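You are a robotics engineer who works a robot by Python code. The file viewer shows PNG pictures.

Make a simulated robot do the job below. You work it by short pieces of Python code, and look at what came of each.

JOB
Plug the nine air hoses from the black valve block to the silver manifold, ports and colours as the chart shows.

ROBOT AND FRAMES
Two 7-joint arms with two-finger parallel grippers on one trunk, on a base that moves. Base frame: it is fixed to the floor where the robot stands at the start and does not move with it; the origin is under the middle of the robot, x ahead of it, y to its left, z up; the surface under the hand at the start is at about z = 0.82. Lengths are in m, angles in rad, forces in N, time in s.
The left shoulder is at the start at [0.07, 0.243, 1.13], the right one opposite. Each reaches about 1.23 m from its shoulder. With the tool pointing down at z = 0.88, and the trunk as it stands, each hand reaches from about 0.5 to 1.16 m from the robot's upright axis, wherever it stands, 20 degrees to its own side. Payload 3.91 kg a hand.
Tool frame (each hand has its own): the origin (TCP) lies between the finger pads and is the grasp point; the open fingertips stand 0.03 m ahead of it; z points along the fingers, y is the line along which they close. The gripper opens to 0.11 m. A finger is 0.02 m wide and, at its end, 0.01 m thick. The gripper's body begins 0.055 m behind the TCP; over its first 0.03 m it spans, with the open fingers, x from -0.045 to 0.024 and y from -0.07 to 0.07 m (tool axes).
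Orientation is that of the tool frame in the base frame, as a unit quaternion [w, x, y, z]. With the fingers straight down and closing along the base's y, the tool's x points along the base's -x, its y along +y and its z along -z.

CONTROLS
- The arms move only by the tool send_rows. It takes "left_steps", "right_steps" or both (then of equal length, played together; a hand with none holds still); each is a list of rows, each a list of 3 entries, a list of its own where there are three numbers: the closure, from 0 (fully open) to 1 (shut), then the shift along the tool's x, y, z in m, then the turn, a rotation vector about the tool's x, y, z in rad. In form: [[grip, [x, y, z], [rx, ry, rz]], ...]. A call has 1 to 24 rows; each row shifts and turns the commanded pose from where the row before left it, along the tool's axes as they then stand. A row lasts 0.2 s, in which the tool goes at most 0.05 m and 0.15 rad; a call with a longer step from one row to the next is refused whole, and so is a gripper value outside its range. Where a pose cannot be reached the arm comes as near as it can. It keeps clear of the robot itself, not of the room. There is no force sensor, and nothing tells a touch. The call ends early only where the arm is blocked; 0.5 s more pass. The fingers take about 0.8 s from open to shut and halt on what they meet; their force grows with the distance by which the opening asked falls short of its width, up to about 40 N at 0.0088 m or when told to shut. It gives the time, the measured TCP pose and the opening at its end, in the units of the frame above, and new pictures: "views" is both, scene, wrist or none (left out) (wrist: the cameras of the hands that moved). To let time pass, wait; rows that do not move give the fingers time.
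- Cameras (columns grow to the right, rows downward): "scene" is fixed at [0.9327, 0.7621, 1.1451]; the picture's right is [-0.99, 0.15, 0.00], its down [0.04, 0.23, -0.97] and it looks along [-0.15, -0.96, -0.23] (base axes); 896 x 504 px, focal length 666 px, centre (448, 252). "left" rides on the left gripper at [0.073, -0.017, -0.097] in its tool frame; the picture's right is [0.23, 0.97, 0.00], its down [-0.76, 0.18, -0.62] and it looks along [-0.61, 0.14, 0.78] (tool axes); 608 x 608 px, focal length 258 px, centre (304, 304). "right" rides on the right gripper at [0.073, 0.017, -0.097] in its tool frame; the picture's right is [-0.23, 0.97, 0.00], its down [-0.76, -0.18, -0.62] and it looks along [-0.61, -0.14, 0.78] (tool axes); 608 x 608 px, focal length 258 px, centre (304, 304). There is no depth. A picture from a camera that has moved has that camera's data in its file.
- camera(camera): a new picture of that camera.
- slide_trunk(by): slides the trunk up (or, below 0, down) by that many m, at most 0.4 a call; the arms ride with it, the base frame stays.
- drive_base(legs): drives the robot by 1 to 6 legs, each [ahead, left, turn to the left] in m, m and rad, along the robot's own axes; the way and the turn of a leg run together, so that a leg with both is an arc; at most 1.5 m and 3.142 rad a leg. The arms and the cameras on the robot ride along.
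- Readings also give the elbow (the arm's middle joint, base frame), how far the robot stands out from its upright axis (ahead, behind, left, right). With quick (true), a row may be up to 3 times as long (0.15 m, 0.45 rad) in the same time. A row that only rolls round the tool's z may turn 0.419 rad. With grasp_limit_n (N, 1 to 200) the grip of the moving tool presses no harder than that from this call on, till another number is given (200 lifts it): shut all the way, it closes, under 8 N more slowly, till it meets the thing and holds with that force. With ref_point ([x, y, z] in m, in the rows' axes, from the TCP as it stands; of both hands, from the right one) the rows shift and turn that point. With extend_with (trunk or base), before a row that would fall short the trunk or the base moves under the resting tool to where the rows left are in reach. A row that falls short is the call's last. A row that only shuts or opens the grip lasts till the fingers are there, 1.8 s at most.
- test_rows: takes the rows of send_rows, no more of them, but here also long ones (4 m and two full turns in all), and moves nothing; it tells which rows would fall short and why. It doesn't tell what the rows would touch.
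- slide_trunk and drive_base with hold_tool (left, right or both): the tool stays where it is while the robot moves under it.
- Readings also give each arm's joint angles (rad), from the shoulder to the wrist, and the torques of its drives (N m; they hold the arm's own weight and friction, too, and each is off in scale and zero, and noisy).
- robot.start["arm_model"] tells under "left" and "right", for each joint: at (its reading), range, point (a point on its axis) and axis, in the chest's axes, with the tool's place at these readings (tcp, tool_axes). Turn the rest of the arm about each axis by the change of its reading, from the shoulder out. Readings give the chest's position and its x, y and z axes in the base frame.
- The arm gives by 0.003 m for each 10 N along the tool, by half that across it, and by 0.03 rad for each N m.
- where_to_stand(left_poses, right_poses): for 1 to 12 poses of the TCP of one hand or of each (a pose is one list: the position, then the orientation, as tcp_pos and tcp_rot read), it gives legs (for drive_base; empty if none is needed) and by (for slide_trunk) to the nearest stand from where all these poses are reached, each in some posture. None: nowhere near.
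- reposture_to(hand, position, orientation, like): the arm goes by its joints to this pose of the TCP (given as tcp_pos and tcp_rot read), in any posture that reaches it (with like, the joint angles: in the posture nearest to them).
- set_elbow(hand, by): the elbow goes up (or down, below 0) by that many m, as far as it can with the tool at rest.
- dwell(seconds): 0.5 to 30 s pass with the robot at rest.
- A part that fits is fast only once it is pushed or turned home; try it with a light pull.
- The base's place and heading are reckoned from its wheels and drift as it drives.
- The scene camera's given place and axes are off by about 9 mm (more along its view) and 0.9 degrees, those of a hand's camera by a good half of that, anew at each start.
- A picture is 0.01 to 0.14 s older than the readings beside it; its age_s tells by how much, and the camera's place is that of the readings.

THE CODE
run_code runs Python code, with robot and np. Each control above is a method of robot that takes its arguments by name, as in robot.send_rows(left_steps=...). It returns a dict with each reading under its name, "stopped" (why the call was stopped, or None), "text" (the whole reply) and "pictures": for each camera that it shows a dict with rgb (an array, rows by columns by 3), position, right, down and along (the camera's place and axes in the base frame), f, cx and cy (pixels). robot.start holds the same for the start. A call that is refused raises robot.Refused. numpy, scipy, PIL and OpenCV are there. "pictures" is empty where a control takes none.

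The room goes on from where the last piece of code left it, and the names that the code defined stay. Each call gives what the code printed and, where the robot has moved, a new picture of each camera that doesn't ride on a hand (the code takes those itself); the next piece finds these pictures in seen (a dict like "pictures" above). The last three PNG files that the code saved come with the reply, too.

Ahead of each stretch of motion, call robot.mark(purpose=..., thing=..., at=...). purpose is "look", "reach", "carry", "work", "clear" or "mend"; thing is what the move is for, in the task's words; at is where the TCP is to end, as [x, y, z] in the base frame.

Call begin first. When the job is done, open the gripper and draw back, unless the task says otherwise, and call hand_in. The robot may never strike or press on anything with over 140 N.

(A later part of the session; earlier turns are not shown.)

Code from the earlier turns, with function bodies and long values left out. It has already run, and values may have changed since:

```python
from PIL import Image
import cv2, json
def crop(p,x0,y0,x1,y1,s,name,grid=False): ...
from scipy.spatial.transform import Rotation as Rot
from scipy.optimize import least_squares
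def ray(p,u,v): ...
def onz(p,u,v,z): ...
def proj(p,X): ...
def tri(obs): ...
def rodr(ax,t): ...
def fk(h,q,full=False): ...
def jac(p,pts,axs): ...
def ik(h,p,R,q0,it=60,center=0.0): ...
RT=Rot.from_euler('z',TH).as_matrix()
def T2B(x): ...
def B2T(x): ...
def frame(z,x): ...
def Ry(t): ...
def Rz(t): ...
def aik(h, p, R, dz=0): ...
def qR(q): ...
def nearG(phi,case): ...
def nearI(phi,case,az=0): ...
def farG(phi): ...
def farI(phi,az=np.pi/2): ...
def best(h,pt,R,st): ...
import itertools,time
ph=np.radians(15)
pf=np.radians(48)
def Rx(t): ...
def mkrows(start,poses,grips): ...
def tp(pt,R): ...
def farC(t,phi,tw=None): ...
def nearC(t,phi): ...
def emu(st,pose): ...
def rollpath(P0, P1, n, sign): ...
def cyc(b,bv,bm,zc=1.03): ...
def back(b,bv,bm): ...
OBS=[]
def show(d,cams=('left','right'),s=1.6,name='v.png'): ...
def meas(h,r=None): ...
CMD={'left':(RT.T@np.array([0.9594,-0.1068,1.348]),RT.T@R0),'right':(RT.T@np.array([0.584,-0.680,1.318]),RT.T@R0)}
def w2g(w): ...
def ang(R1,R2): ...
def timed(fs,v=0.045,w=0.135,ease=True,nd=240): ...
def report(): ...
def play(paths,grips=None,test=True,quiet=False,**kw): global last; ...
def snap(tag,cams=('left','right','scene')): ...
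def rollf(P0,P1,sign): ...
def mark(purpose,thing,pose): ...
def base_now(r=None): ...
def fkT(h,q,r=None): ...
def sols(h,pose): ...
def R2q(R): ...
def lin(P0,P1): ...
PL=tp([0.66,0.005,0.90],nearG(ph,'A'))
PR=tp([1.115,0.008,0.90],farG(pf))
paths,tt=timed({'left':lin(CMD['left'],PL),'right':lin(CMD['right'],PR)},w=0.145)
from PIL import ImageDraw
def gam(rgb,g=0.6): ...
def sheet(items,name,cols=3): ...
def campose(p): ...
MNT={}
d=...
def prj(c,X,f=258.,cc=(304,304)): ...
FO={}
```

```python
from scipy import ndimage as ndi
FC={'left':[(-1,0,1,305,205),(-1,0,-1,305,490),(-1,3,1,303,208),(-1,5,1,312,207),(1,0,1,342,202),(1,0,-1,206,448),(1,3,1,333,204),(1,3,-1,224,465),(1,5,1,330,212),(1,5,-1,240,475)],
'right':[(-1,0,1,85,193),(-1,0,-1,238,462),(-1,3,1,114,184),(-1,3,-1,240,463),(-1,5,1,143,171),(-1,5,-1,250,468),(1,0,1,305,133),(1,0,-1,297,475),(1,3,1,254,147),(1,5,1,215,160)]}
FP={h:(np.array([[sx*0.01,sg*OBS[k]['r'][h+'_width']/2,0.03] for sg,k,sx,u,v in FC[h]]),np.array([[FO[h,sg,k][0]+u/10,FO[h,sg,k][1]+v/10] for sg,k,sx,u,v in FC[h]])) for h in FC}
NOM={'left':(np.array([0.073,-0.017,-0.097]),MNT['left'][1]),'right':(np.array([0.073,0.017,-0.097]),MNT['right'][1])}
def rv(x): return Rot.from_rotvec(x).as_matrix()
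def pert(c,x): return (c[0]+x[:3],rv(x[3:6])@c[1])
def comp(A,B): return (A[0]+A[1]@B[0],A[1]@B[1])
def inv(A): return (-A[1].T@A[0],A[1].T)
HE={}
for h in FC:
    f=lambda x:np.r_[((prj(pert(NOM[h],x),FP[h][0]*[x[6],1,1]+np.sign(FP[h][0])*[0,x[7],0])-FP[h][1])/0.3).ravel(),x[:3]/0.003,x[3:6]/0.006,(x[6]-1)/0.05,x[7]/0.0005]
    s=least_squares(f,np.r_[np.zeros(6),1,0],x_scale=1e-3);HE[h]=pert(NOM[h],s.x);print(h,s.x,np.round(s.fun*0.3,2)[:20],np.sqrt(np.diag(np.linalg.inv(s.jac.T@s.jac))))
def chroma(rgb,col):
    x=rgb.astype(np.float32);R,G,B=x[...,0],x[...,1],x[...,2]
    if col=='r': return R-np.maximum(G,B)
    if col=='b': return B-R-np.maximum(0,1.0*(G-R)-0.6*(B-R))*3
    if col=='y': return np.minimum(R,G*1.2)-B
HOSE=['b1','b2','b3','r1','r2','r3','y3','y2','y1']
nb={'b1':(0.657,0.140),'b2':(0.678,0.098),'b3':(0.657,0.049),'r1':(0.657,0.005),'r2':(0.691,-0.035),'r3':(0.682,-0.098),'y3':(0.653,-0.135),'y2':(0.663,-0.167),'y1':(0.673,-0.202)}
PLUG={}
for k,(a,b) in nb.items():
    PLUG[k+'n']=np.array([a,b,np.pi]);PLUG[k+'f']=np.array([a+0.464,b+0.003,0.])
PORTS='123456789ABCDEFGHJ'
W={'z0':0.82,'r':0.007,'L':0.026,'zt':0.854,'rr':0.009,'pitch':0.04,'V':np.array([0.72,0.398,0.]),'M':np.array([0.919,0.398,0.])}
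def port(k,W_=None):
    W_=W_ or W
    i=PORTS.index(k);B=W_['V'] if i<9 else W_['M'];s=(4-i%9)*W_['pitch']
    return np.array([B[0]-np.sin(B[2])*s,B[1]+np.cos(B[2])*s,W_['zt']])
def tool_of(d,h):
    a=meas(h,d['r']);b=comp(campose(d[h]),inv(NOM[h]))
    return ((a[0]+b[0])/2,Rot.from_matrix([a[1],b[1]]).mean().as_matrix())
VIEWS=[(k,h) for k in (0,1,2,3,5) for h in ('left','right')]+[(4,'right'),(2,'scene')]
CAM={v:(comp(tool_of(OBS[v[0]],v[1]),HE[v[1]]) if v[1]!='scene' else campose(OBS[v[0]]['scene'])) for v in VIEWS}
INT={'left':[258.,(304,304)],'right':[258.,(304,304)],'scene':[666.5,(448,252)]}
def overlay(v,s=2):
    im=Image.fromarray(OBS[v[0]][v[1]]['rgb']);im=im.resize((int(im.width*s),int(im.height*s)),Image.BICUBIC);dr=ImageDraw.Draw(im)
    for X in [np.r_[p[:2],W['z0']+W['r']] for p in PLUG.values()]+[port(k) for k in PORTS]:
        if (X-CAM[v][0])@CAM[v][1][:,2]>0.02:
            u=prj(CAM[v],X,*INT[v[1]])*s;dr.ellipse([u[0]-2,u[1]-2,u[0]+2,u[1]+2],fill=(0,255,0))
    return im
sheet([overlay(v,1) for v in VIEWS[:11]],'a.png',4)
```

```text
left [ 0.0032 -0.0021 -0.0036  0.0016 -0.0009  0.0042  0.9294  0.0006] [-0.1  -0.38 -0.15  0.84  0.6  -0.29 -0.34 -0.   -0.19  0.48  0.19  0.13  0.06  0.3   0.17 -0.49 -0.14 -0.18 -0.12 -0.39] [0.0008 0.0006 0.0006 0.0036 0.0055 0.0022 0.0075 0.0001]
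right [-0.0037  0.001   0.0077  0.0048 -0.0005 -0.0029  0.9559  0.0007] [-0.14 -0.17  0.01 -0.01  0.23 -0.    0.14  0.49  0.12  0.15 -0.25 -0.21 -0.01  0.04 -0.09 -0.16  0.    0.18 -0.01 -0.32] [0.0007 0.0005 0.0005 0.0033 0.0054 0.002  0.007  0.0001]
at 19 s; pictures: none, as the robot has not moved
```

View /workdir/runs/start0/a.png

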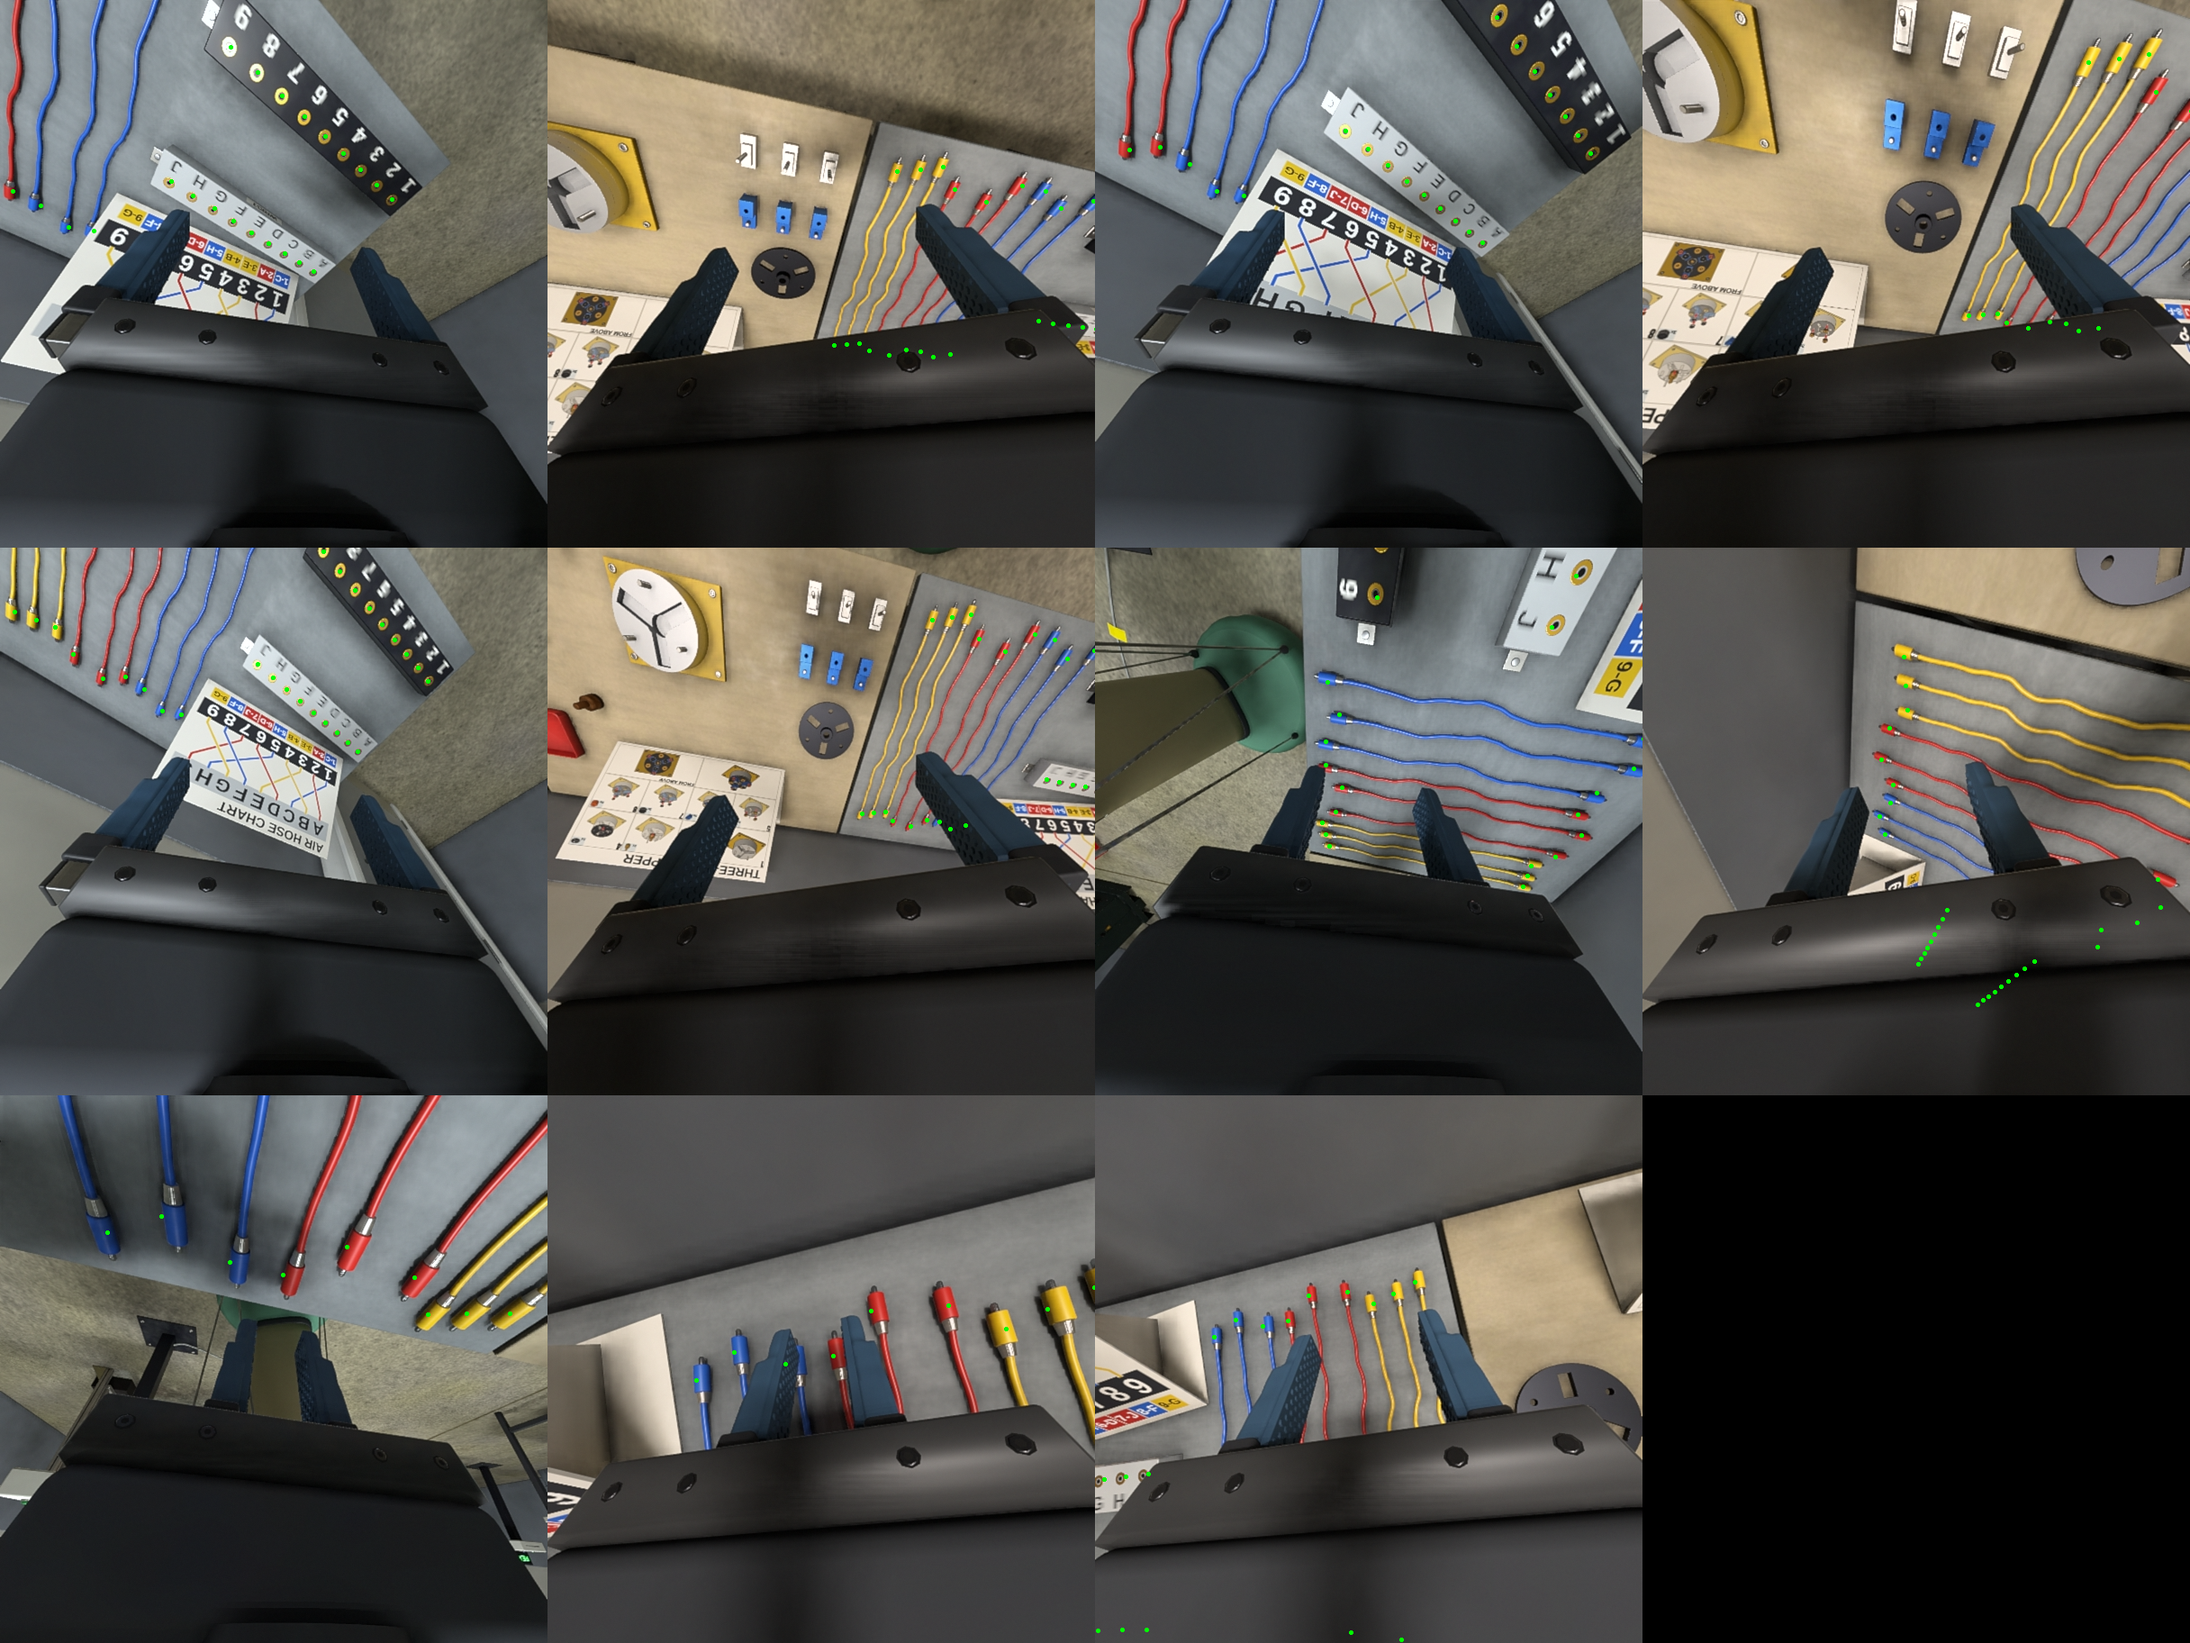

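```python
INT={'left':np.array([258.,304,304,0]),'right':np.array([258.,304,304,0]),'scene':np.array([666.5,448,252,0])}
def prj(c,X,K=np.array([258.,304,304,0])):
    q=(np.asarray(X)-c[0])@c[1];x=q[...,:2]/q[...,2:]
    return x*(1+K[3]*np.minimum((x*x).sum(-1,keepdims=True),3))*K[0]+K[1:3]
def hull(pts): return cv2.convexHull(np.round(pts*8).astype(np.int32))
def handmask(h,w,grow=2):
    m=np.zeros((608,608),np.uint8)
    poly={'left':[(115,329),(502,384),(545,450),(608,560),(608,608),(0,608),(0,460),(60,395)],'right':[(66,406),(545,341),(608,398),(608,608),(0,608),(0,495)]}[h]
    cv2.fillPoly(m,[np.array(poly,np.int32)],1)
    for sg in(-1,1):
        for (z0,z1,t,xx) in[(0.005,0.03,0.0105,0.0098),(-0.045,0.008,0.0165,0.0098),(-0.058,-0.042,0.018,0.012)]:
            B=np.array([[x,sg*(w/2+y),z] for x in(-xx,xx) for y in(0.0003,t) for z in(z0,z1)])
            cv2.fillConvexPoly(m,hull(prj(HE[h],B,INT[h])-0.5),1,shift=3)
    return cv2.dilate(m,cv2.getStructuringElement(cv2.MORPH_ELLIPSE,(2*grow+1,2*grow+1))) if grow else m
def samp(img,U): return ndi.map_coordinates(img,[U[...,1]-0.5,U[...,0]-0.5],order=1,mode='nearest')
def findedge(img,U,N,rng,minc):
    s=np.arange(-rng-1.5,rng+1.51,0.125)
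    pr=samp(img,U[:,None]+s[None,:,None]*N[:,None])
    g=-ndi.gaussian_filter1d(pr,5,axis=1,order=1)*8
    g2=g[:,12:-12];i=g2.argmax(1);ok=(i>0)&(i<g2.shape[1]-1);i=i+12;r=np.arange(len(U))
    a,b,c=g[r,i-1],g[r,i],g[r,i+1];off=0.5*(a-c)/np.minimum(a-2*b+c,-1e-9)
    t=s[i]+np.clip(off,-1,1)*0.125
    return U+t[:,None]*N,ok&(b>minc),b
def perp(u):
    e1=np.cross(u,[0.3,0.5,0.81]);e1/=np.linalg.norm(e1);return e1,np.cross(u,e1)
def circ(c,u,r,n=24):
    e1,e2=perp(u);t=np.arange(n)*2*np.pi/n;return c+r*(np.cos(t)[:,None]*e1+np.sin(t)[:,None]*e2)
def inhull(H,U,m=0.0):
    H=cv2.convexHull(H.astype(np.float32));return np.array([cv2.pointPolygonTest(H,(float(x),float(y)),True)>-m for x,y in U])
def plug_contour(cam,K,c,u,ends=True):
    # c centre of the coloured body, u toward the pin. returns unit radial dirs, s in [-.5,.5], image pts, normals
    r,L=W['r'],W['L'];o=cam[0]-c;ou=o@u;op=o-ou*u;D=np.linalg.norm(op);e1=op/D;e2=np.cross(u,e1);t0=np.arccos(r/D)
    px=K[0]/np.linalg.norm(o);ns=int(np.clip(L*px/2.5,3,14));na=int(np.clip(2*r*px/2,3,12))
    th=[];ss=[];ty=[]
    for sg in(-1,1):
        for s in np.linspace(-0.42,0.42,ns): th.append(sg*t0);ss.append(s);ty.append(0)
    for e in(-0.5,0.5):
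        facing=(ou-e*L)*np.sign(e)>0
        for t in np.linspace(-1.0,1.0,na):
            th.append(t+np.pi if facing else t);ss.append(e);ty.append(1 if e>0 else 2)
    th,ss,ty=map(np.array,(th,ss,ty));rad=np.cos(th)[:,None]*e1+np.sin(th)[:,None]*e2
    X=c+r*rad+L*ss[:,None]*u;tan=np.where(ty[:,None]==0,u,np.cross(u,rad))
    U=prj(cam,X,K);T=prj(cam,X+1e-4*tan,K)-U;T/=np.linalg.norm(T,axis=1,keepdims=True);N=np.c_[T[:,1],-T[:,0]]
    N*=np.sign(((U-prj(cam,c,K))*N).sum(1))[:,None]
    ok=np.ones(len(U),bool)
    if ou<-L/2: ok&=~inhull(prj(cam,np.vstack([circ(c-u*L/2,u,0.0062),circ(c-u*(L/2+0.011),u,0.0045)]),K),U,0.7)
    if ou>L/2: ok&=~inhull(prj(cam,np.vstack([circ(c+u*L/2,u,0.0025),circ(c+u*(L/2+0.01),u,0.0025)]),K),U,0.7)
    return rad[ok],ss[ok],U[ok],N[ok],ty[ok]
def visible(U,mask,shape):
    ok=(U[:,0]>3)&(U[:,0]<shape[1]-3)&(U[:,1]>3)&(U[:,1]<shape[0]-3)
    if mask is not None:
        ii=np.clip(U.astype(int),0,[shape[1]-1,shape[0]-1]);ok&=mask[ii[:,1],ii[:,0]]==0
    return ok
def plug3(p): return np.r_[p[:2],W['z0']+W['r']],np.array([np.cos(p[2]),np.sin(p[2]),0])
MASK={v:(handmask(v[1],OBS[v[0]]['r'][v[1]+'_width']) if v[1]!='scene' else None) for v in VIEWS}
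CH={}
def ch(v,col):
    if (v,col) not in CH: CH[v,col]=chroma(OBS[v[0]][v[1]]['rgb'],col)
    return CH[v,col]
# stage 1: blob centres
PTS=[]
for v in VIEWS:
    K=INT[v[1]];cam=CAM[v]
    objs=[(k,plug3(p)[0],k[0],0.012) for k,p in PLUG.items() if v[1]!='scene']+[(k,port(k),'y',0.009) for k in PORTS]
    for k,X,col,sz in objs:
        dz=(X-cam[0])@cam[1][:,2]
        if dz<0.03: continue
        u=prj(cam,X,K);im=ch(v,col);rp=sz*K[0]/dz
        if not visible(u+np.array([[0,0],[1,1],[1,-1],[-1,1],[-1,-1]])*rp*0.8,MASK[v],im.shape).all(): continue
        lab,n=ndi.label(ndi.binary_fill_holes(im>40) if k in PORTS else ndi.binary_opening(im>40,iterations=1))
        x0,y0=u.astype(int);R_=int(rp)+4;ids=[i for i in np.unique(lab[max(0,y0-R_):y0+R_,max(0,x0-R_):x0+R_]) if i]
        if not ids: continue
        cs=np.array(ndi.center_of_mass(lab>0,lab,ids))[:,::-1]+0.5;j=np.linalg.norm(cs-u,axis=1).argmin()
        if np.linalg.norm(cs[j]-u)<rp*1.1+2: PTS.append((v,k,cs[j]))
print(len(PTS))
PK=list(PLUG)
def unpack(x):
    i=0;o={}
    def take(n):
        nonlocal i;i+=n;return x[i-n:i]
    o['he']={h:take(6) for h in('left','right')};o['fg']=take(2);o['K']={h:take(4) for h in('left','right','scene')}
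    o['w']=take(12);o['pl']=take(3*len(PK)).reshape(-1,3);o['cam']={v:take(6) for v in VIEWS};o['drift']=take(3)
    return o
def NP(): return 12+2+12+12+3*len(PK)+6*len(VIEWS)+3
W0=dict(W);PL0=np.array([PLUG[k] for k in PK]);CAM0=dict(CAM);K0={h:INT[h].copy() for h in INT}
def state(x):
    o=unpack(x);w=o['w']
    Wn={'z0':W0['z0']+w[0],'r':W0['r']+w[1],'L':W0['L']+w[2],'zt':W0['zt']+w[3],'rr':W0['rr']+w[4],'pitch':W0['pitch']+w[5],'V':W0['V']+w[6:9],'M':W0['M']+w[9:12]}
    return o,Wn,PL0+o['pl'],{v:pert(CAM0[v],o['cam'][v]) for v in VIEWS},{h:pert(NOM[h],o['he'][h]) for h in NOM},{h:K0[h]+o['K'][h]*[1000,1000,1000,10] for h in K0}
def pdiff(A,B): return np.r_[A[0]-B[0],Rot.from_matrix(A[1]@B[1].T).as_rotvec()]
TOOL={}
def priors(o,Wn,cams,he,Ks):
    R=[]
    for h in he:
        R.append(o['he'][h]/([0.004]*3+[0.006]*3))
        R.append(((prj(he[h],FP[h][0]*[0.95+o['fg'][0]*100,1,1]+np.sign(FP[h][0])*[0,0.0005+o['fg'][1],0],Ks[h])-FP[h][1])/0.3).ravel())
    R.append(o['fg']/[0.0004,0.0004])
    for h in Ks: R.append(o['K'][h]/[0.002,0.001,0.001,0.002])
    R.append(o['w']/[.005,.001,.003,.005,.001,.0002,.02,.02,.05,.02,.02,.05]);R.append((o['pl']/[.02,.02,.1]).ravel());R.append(o['drift']/0.004)
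    for v in VIEWS:
        if v[1]=='scene': R.append(pdiff(cams[v],campose(OBS[v[0]]['scene']))/0.012);continue
        if v not in TOOL: TOOL[v]=tool_of(OBS[v[0]],v[1])
        T=TOOL[v]
        if v[0]==0: T=comp((np.r_[o['drift'][:2],0],Rz(o['drift'][2])),T)
        R.append(pdiff(comp(cams[v],inv(he[v[1]])),T)/([0.001]*3+[0.002]*3))
    return np.concatenate(R)
def commit(x):
    global W,CAM,HE,INT
    o,W,pl,CAM,HE,INT=state(x)
    for k,p in zip(PK,pl): PLUG[k]=p
def res1(x):
    o,Wn,pl,cams,he,Ks=state(x)
    X={k:np.r_[p[:2],Wn['z0']+Wn['r']] for k,p in zip(PK,pl)};X.update({k:port(k,Wn) for k in PORTS})
    e=np.array([prj(cams[v],X[k],Ks[v[1]])-u for v,k,u in PTS]).ravel()/0.5
    return np.r_[e/(1+(e/2)**2)**0.25,priors(o,Wn,cams,he,Ks)]
def gn(f,x,it=5,eps=1e-6,lam=0):
    for _ in range(it):
        r=f(x);J=np.array([(f(x+eps*e)-r)/eps for e in np.eye(len(x))]).T
        H=J.T@J;dx=-np.linalg.solve(H+lam*np.diag(np.diag(H)),J.T@r)
        for a in(1,.5,.25,.1):
            if (f(x+a*dx)**2).sum()<(r**2).sum(): x=x+a*dx;break
    return x,np.sqrt(np.diag(np.linalg.inv(H))),(f(x)**2).sum()
t=time.time();XB,sd,c=gn(res1,np.zeros(NP()),6);commit(XB);print(c,time.time()-t);print(W);print(INT);print(unpack(XB)['he'],unpack(XB)['drift'])
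```

```text
165
423.87253189915657 6.497986555099487
{'z0': np.float64(0.8220099598988383), 'r': np.float64(0.007080398395953547), 'L': np.float64(0.026), 'zt': np.float64(0.8565995769668685), 'rr': np.float64(0.009), 'pitch': np.float64(0.039908170661831076), 'V': array([ 0.719 ,  0.399 , -0.0057]), 'M': array([0.9191, 0.3971, 0.0046])}
{'left': array([256.9133, 302.9846, 303.2691,   0.0025]), 'right': array([257.8882, 304.9007, 303.9256,   0.0011]), 'scene': array([667.1932, 447.8984, 252.2318,  -0.0183])}
{'left': array([ 0.0034, -0.0022, -0.0032,  0.0037, -0.0017,  0.0074]), 'right': array([-0.004 ,  0.0006,  0.0079,  0.0003,  0.0005, -0.0056])} [-0.0016  0.0012 -0.0002]
at 19 s; pictures: none, as the robot has not moved
```

```python
def ring_contour(cam,K,X,rr):
    px=K[0]/np.linalg.norm(cam[0]-X);n=int(np.clip(2*np.pi*rr*px/2.5,8,40));t=np.arange(n)*2*np.pi/n
    rad=np.c_[np.cos(t),np.sin(t),0*t];U=prj(cam,X+rr*rad,K);T=prj(cam,X+rr*rad+1e-4*np.cross([0,0,1],rad),K)-U
    T/=np.linalg.norm(T,axis=1,keepdims=True);N=np.c_[T[:,1],-T[:,0]];N*=np.sign(((U-prj(cam,X,K))*N).sum(1))[:,None]
    return rad,U,N
SKIP={((0,'left'),'b1f'),((0,'left'),'9'),((0,'left'),'8')}
GONE={}   # plug/port key -> first OBS index from which it is no longer usable
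def collect(v,cam,rng=2.0):
    K=INT[v[1]];E=[]
    for j,k in enumerate(PK):
        if (v,k) in SKIP or v[0]>=GONE.get(k,1e9) or (v[1]=='scene' and k[:2]+k[-1] not in('b2n','b3n','r2n','r3n')): continue
        c,u=plug3(PLUG[k])
        if (c-cam[0])@cam[1][:,2]<0.03: continue
        rad,ss,U,N,ty=plug_contour(cam,K,c,u);im=ch(v,k[0]);ok=visible(U,MASK[v],im.shape)
        if ok.mean()<0.45: continue
        M,g,st=findedge(im,U,N,rng,8);ok&=g
        if ok.sum()<5: continue
        loc=rad@Rz(PLUG[k][2])
        for i in np.where(ok)[0]: E.append([0,j,*loc[i],ss[i],*M[i],*N[i]])
    for j,k in enumerate(PORTS):
        X=port(k)
        if (v,k) in SKIP or v[0]>=GONE.get(k,1e9) or (X-cam[0])@cam[1][:,2]<0.03: continue
        rad,U,N=ring_contour(cam,K,X,W['rr']);im=ch(v,'y');ok=visible(U,MASK[v],im.shape)
        if ok.mean()<0.6: continue
        M,g,st=findedge(im,U,N,rng,8);ok&=g
        if ok.sum()<5: continue
        for i in np.where(ok)[0]: E.append([1,j,*rad[i],0,*M[i],*N[i]])
    return np.array(E).reshape(-1,10)
def eres(E,cam,K,Wn,pl,bias=0.0):
    isp=E[:,0]==0;j=E[:,1].astype(int);p=pl[np.where(isp,j,0)];c,s=np.cos(p[:,2]),np.sin(p[:,2])
    lx=Wn['r']*E[:,2]+Wn['L']*E[:,5];ly=Wn['r']*E[:,3]
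    Xp=np.c_[p[:,0]+c*lx-s*ly,p[:,1]+s*lx+c*ly,Wn['z0']+Wn['r']*(1+E[:,4])]
    Xr=np.array([port(k,Wn) for k in PORTS])[j]+Wn['rr']*E[:,2:5]
    return ((prj(cam,np.where(isp[:,None],Xp,Xr),K)-E[:,6:8])*E[:,8:10]).sum(1)-bias
def rob(e,s=0.45): e=e/s;return e*np.sqrt(np.log1p(e*e/2+1e-12)/(e*e/2+1e-12))
def res2(x):
    o,Wn,pl,cams,he,Ks=state(x)
    return np.concatenate([rob(eres(EDG[v],cams[v],Ks[v[1]],Wn,pl)) for v in VIEWS]+[priors(o,Wn,cams,he,Ks)])
t=time.time()
for rng in(2.5,1.5,1.5):
    EDG={v:collect(v,CAM[v],rng) for v in VIEWS}
    XB,sd,c=gn(res2,XB,3);commit(XB);print(c,sum(len(e) for e in EDG.values()),time.time()-t)
def summary():
    print({k:np.round(v,5) for k,v in W.items()});print(INT);o=unpack(XB);s=unpack(sd)
    print('he',o['he'],s['he'],'drift',o['drift'],'fg',o['fg']);print('sd w',s['w']*1e3)
    pl=np.array([PLUG[k] for k in PK])
    for v in VIEWS:
        e=eres(EDG[v],CAM[v],INT[v[1]],W,pl)
        if v[1]=='scene': print(v,len(e),'%.2f %.2f'%(np.median(e),np.median(np.abs(e))*1.48),pdiff(CAM[v],campose(OBS[v[0]]['scene']))*1e3);continue
        T=comp(CAM[v],inv(HE[v[1]]));d=OBS[v[0]]
        print(v,len(e),'%.2f %.2f'%(np.median(e),np.median(np.abs(e))*1.48),'vs read',np.round(pdiff(T,meas(v[1],d['r']))*1e3,1),'vs cam',np.round(pdiff(T,comp(campose(d[v[1]]),inv(NOM[v[1]])))*1e3,1),'vs cmd',np.round(pdiff(T,d['cmd'][v[1]])*1e3,1) if 'cmd' in d else '')
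summary()
for k in PK: print(k,PLUG[k])
def draw(v,box,s,cam=None,plugs=None):
    cam=cam or CAM[v];K=INT[v[1]];im=crop(OBS[v[0]][v[1]],*box,s,None);dr=ImageDraw.Draw(im)
    pl=plugs if plugs is not None else [plug3(PLUG[k]) for k in PK if v[0]<GONE.get(k,1e9)]
    Us=[plug_contour(cam,K,c,u)[2] for c,u in pl if (c-cam[0])@cam[1][:,2]>0.03]+[ring_contour(cam,K,port(k),W['rr'])[1] for k in PORTS if (port(k)-cam[0])@cam[1][:,2]>0.03]
    for U in Us:
        for x,y in (U-box[:2])*s: dr.ellipse([x-1.5,y-1.5,x+1.5,y+1.5],fill=(0,255,0))
    return im
draw((5,'left'),(80,90,608,280),3).save('a.png');draw((5,'right'),(140,180,608,350),3.5).save('b.png');draw((2,'scene'),(190,260,580,450),4).save('c.png')
```

```text
1316.3359919553186 2244 3.3515231609344482
772.4806103500068 2198 6.690968036651611
814.1727015007905 2296 9.902832508087158
{'z0': np.float64(0.82124), 'r': np.float64(0.00676), 'L': np.float64(0.02474), 'zt': np.float64(0.85949), 'rr': np.float64(0.00906), 'pitch': np.float64(0.03997), 'V': array([ 0.7196,  0.3988, -0.0033]), 'M': array([ 0.9197,  0.3982, -0.0029])}
{'left': array([257.6112, 303.9776, 303.6057,  -0.0006]), 'right': array([257.7448, 304.7375, 304.0868,  -0.0003]), 'scene': array([665.9041, 448.0589, 252.319 ,   0.0013])}
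he {'left': array([ 0.0039, -0.0022, -0.0035,  0.0004, -0.0036,  0.0058]), 'right': array([-0.0039,  0.001 ,  0.008 ,  0.0031, -0.0013, -0.0039])} {'left': array([0.0004, 0.0002, 0.0004, 0.0011, 0.0019, 0.0011]), 'right': array([0.0004, 0.0002, 0.0004, 0.0012, 0.0017, 0.001 ])} drift [-0.0012  0.0011  0.0002] fg [-0.      0.0002]
sd w [0.6371 0.0209 0.1771 0.6706 0.0279 0.072  0.6283 0.6717 1.3703 0.5635 0.6885 1.3705]
(0, 'left') 230 -0.04 0.25 vs read [-1.9  0.9  0.4 -0.6 -0.6 -0.7] vs cam [-1.8  1.5 -0.4  1.5  0.3  0.3] vs cmd 
(0, 'right') 129 0.10 0.19 vs read [-0.6  2.   0.1 -2.  -0.7 -1.9] vs cam [-0.8  0.9  0.3  0.3 -0.   0.4] vs cmd 
(1, 'left') 259 0.07 0.32 vs read [ 0.2  1.6  0.8  1.3  1.  -0.4] vs cam [-1.6 -0.3 -1.1 -1.  -1.5 -1.3] vs cmd 
(1, 'right') 79 0.13 0.23 vs read [ 0.3 -0.4  1.1  0.4 -2.1  2.7] vs cam [ 1.  -0.   0.1 -0.6 -2.1 -1.6] vs cmd 
(2, 'left') 226 -0.01 0.23 vs read [-0.4  0.6  1.   1.   1.9 -1.7] vs cam [-1.4 -0.5 -1.1 -0.7 -0.5 -0.9] vs cmd 
(2, 'right') 123 0.04 0.17 vs read [ 0.1  0.8 -0.2  1.1  0.1  0.6] vs cam [ 0.1 -1.   0.7  1.2 -1.2  0.5] vs cmd 
(3, 'left') 207 0.20 0.34 vs read [-0.6 -0.4  0.  -0.9  0.1 -0.4] vs cam [-0.3 -0.7 -1.8  1.  -1.5 -1.3] vs cmd [-2.5  2.1  3.3  3.2  0.3  1.8]
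(3, 'right') 127 0.00 0.20 vs read [ 1.   0.9  0.7 -2.3 -0.9 -0.9] vs cam [ 0.1 -1.1 -1.4 -0.7  0.5 -1. ] vs cmd [-1.9  0.9  2.9  5.1  4.  -0.4]
(5, 'left') 214 -0.12 0.30 vs read [ 0.8  0.6  0.9 -0.8 -0.7 -0.4] vs cam [ 1.5  2.2 -0.5 -0.6  0.5 -0.1] vs cmd [-2.   2.5  3.9 -1.8  3.5  6.7]
(5, 'right') 162 -0.08 0.20 vs read [-0.7  0.8  0.3 -0.4  1.8 -0.8] vs cam [-0.  -0.4 -0.2  0.2 -1.2  1.7] vs cmd [-1.8  0.2  0.8  4.9  6.5  3.6]
(4, 'right') 155 0.01 0.17 vs read [ 0.3 -0.8  0.1  0.  -0.8 -1. ] vs cam [ 0.7 -0.4  0.2 -1.6 -0.8 -0.3] vs cmd [-0.2 -0.1  1.  -2.2  3.3 -4.7]
(2, 'scene') 385 -0.13 0.36 [ -6.5754  10.134    0.2779 -10.3911  -7.6767   4.3942]
b1n [0.6574 0.1436 3.1382]
b1f [ 1.1217  0.1368 -0.0123]
b2n [0.6774 0.0898 3.1612]
b2f [1.1417 0.0949 0.014 ]
b3n [0.6575 0.0425 3.1412]
b3f [ 1.1218  0.0408 -0.0053]
r1n [ 0.6574 -0.0021  3.1521]
r1f [1.1216 0.0038 0.0111]
r2n [ 0.6909 -0.0398  3.1408]
r2f [ 1.1551 -0.0377  0.0052]
r3n [ 0.6824 -0.1018  3.1592]
r3f [ 1.1466 -0.0922  0.0188]
y3n [ 0.6542 -0.1381  3.1548]
y3f [ 1.1183 -0.1282  0.0228]
y2n [ 0.6637 -0.1694  3.1334]
y2f [ 1.128  -0.1713 -0.0049]
y1n [ 0.6738 -0.2031  3.1301]
y1f [ 1.138  -0.2055 -0.0079]
at 19 s; pictures: a.png, b.png, c.png
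```

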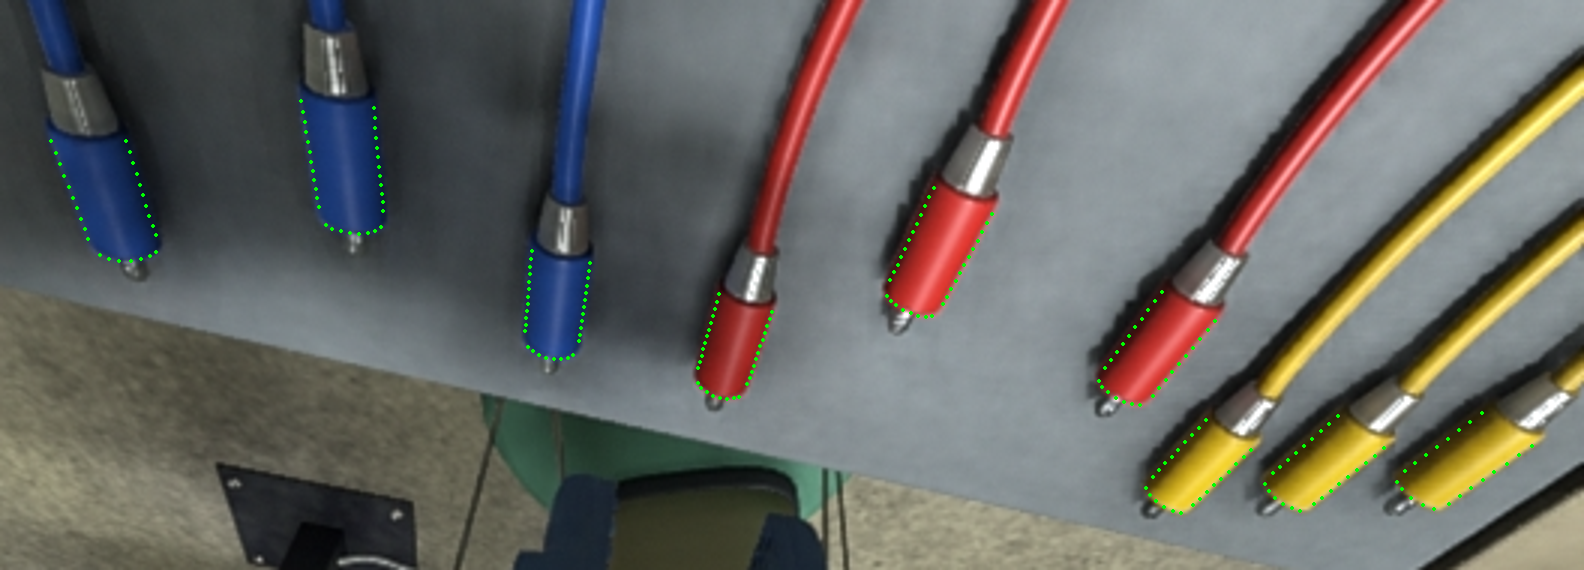

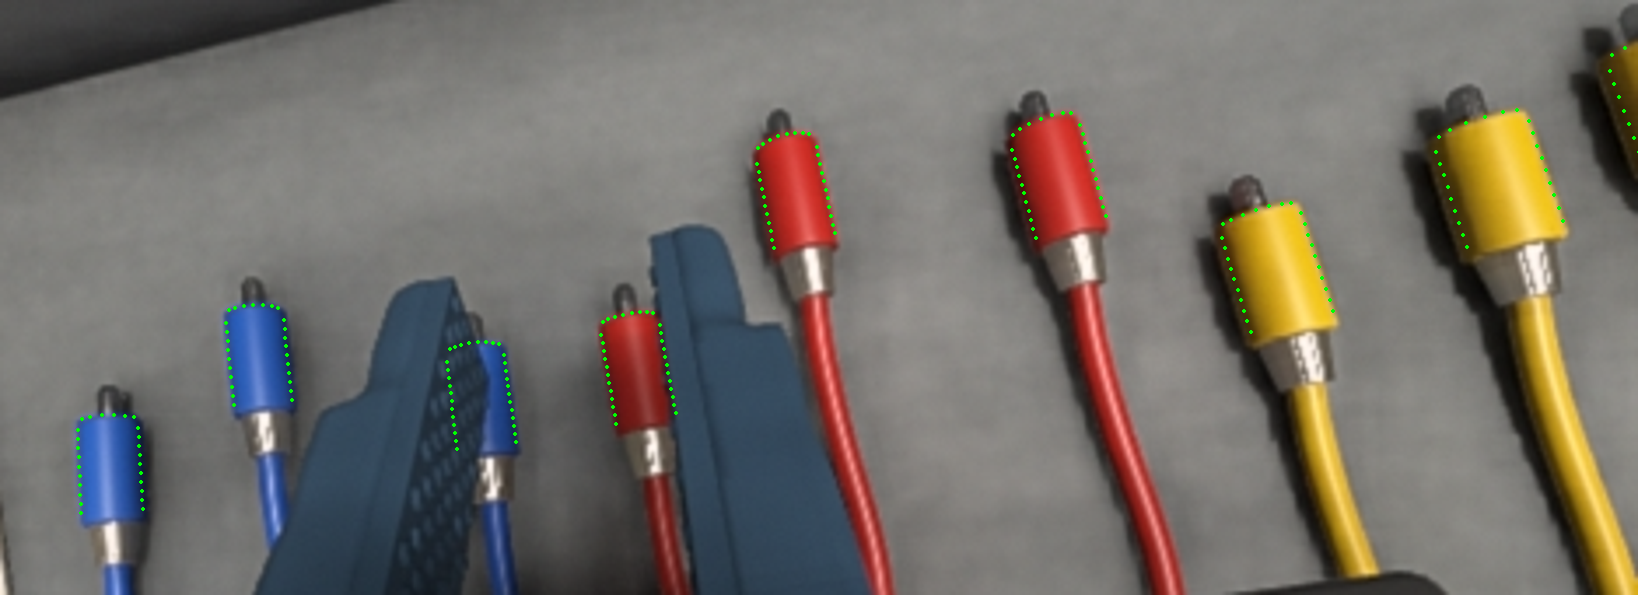

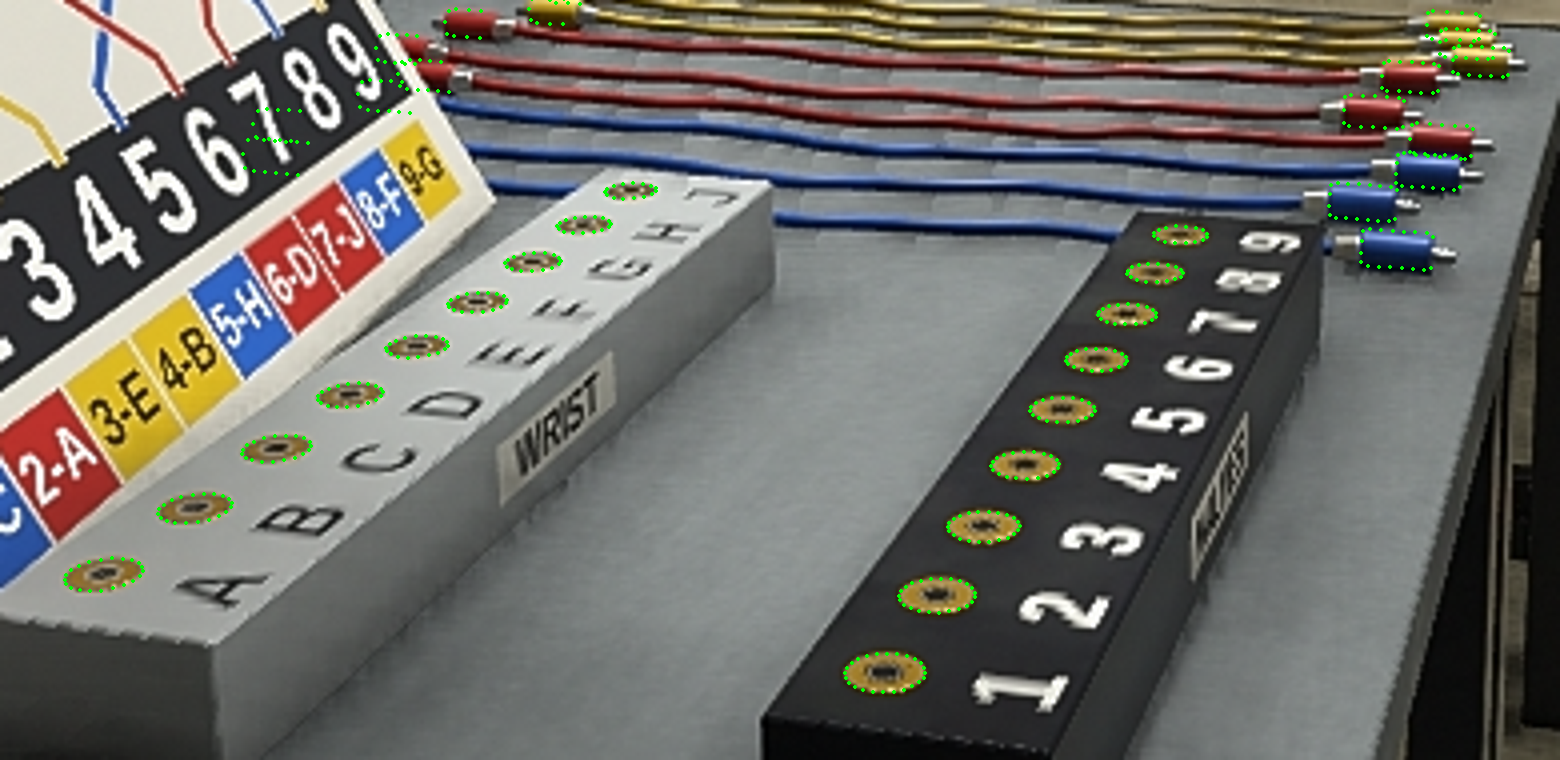

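```python
def locate(k,h,verbose=True):
    v=(k,h);d=OBS[k];MASK[v]=handmask(h,d['r'][h+'_width']);T0=tool_of(d,h);T=T0;pl=np.array([PLUG[q] for q in PK]);x=np.zeros(7)
    for rng in(3.0,2.0,1.5):
        E=collect(v,comp(T,HE[h]),rng)
        f=lambda x:np.r_[rob(eres(E,comp(pert(T0,x),HE[h]),INT[h],W,pl,x[6])),x[:3]/0.0009,x[3:6]/0.0016,x[6]/0.3]
        x,sd_,c=gn(f,x,3);T=pert(T0,x)
    e=eres(E,comp(T,HE[h]),INT[h],W,pl,x[6]);CAM[v]=comp(T,HE[h])
    if verbose: print(' ',h,'n',len(E),'res %.2f'%(np.median(np.abs(e))*1.48 if len(e) else -1),'vs read',np.round(x[:6]*1e3,1),'bias %.2f'%x[6],'sd',np.round(sd_[:3]*1e3,2),'vs cmd',np.round(pdiff(T,d['cmd'][h])*1e3,1))
    return T
PHI={'left':ph,'right':pf};C2={'left':0.0085,'right':0.0093};NC=0.0062
def grasp_pose(h,p):
    c,u=plug3(p);phi=PHI[h];s0=C2[h]-0.02*np.cos(phi)
    s=s0+0.01*np.cos(phi)-0.03*np.sin(phi);n=NC-0.01*np.sin(phi)-0.03*np.cos(phi)
    R=Rz(p[2]-np.pi)@nearG(phi,'A') if h=='left' else Rz(p[2])@farG(phi)
    return (c+s*u-n*np.array([0,0,1.]),R)
def tocmd(h,target,actual):
    # commanded pose that brings the hand from its actual pose to the target
    return (CMD[h][0]+target[0]-actual[0],target[1]@actual[1].T@CMD[h][1])
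END={'left':'n','right':'f'}
k=len(OBS)-1
A={h:locate(k,h) for h in END};G={h:grasp_pose(h,PLUG['r1'+END[h]]) for h in END}
def descend(P0,P1):
    f=lin(P0,P1)
    def g(t):
        p,R=f(min(1,1-(1-min(1,t/0.7))**2));return (np.r_[p[:2],P0[0][2]+(P1[0][2]-P0[0][2])*t],R)
    return g
tg={h:tocmd(h,(G[h][0]+[0,0,0.0008],G[h][1]),A[h]) for h in END}
paths,tt=timed({h:descend(CMD[h],tg[h]) for h in END},v=0.022)
mark('reach','first red air hose',G['left'])
play(paths)
d=snap('at1');k=len(OBS)-1
A={h:locate(k,h) for h in END}
for h in END: print(h,'off',np.round(pdiff(A[h],G[h])*1e3,1))
sheet([draw((k,h),(180,150,430,380),3.5) for h in END],'a.png',2)
```

```text
left n 239 res 0.24 vs read [ 0.9  1.4  0.7 -1.7 -0.2 -0.5] bias -0.52 sd [0.16 0.08 0.06] vs cmd [-2.2  2.5  4.4 -2.8  3.4  6.5]
  right n 162 res 0.14 vs read [-0.3  0.2  0.1 -0.5  0.2  0.2] bias -0.11 sd [0.15 0.12 0.09] vs cmd [-1.7  0.3  0.9  4.6  6.4  3.4]
t 20.2 rows 5
  left gp [ 0.6603 -0.0024  0.8285] err mm [-2.1  2.1  1.9] mrad [-2.  4. -1.] w 0.0279 q [ 1.18  0.22 -1.74  1.84  1.38 -1.52 -1.89] elb [0.53 0.46 1.13]
  right gp [1.1215 0.0049 0.835 ] err mm [-0.   1.6  1.8] mrad [ 3.  3. -5.] w 0.0281 q [ 0.77  0.71 -1.05  1.59  0.17 -1.22 -1.82] elb [ 0.72 -0.44  1.04]
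  left n 215 res 0.26 vs read [ 1.8 -0.8  1.2 -0.9  0.4  0.2] bias -0.63 sd [0.06 0.04 0.04] vs cmd [-1.   1.5  3.8 -1.9  4.2 -0.3]
  right n 207 res 0.35 vs read [-1.  -0.3  0.7 -0.4 -1.2  0.3] bias -0.23 sd [0.06 0.05 0.06] vs cmd [-1.4  1.1  1.9  2.8  2.6 -4.5]
left off [ 1.2 -1.   0.2  0.9  0.9 -6.8]
right off [ 0.3  0.8  1.8 -1.7 -3.9 -7.9]
at 20 s; pictures: scene, a.png
```

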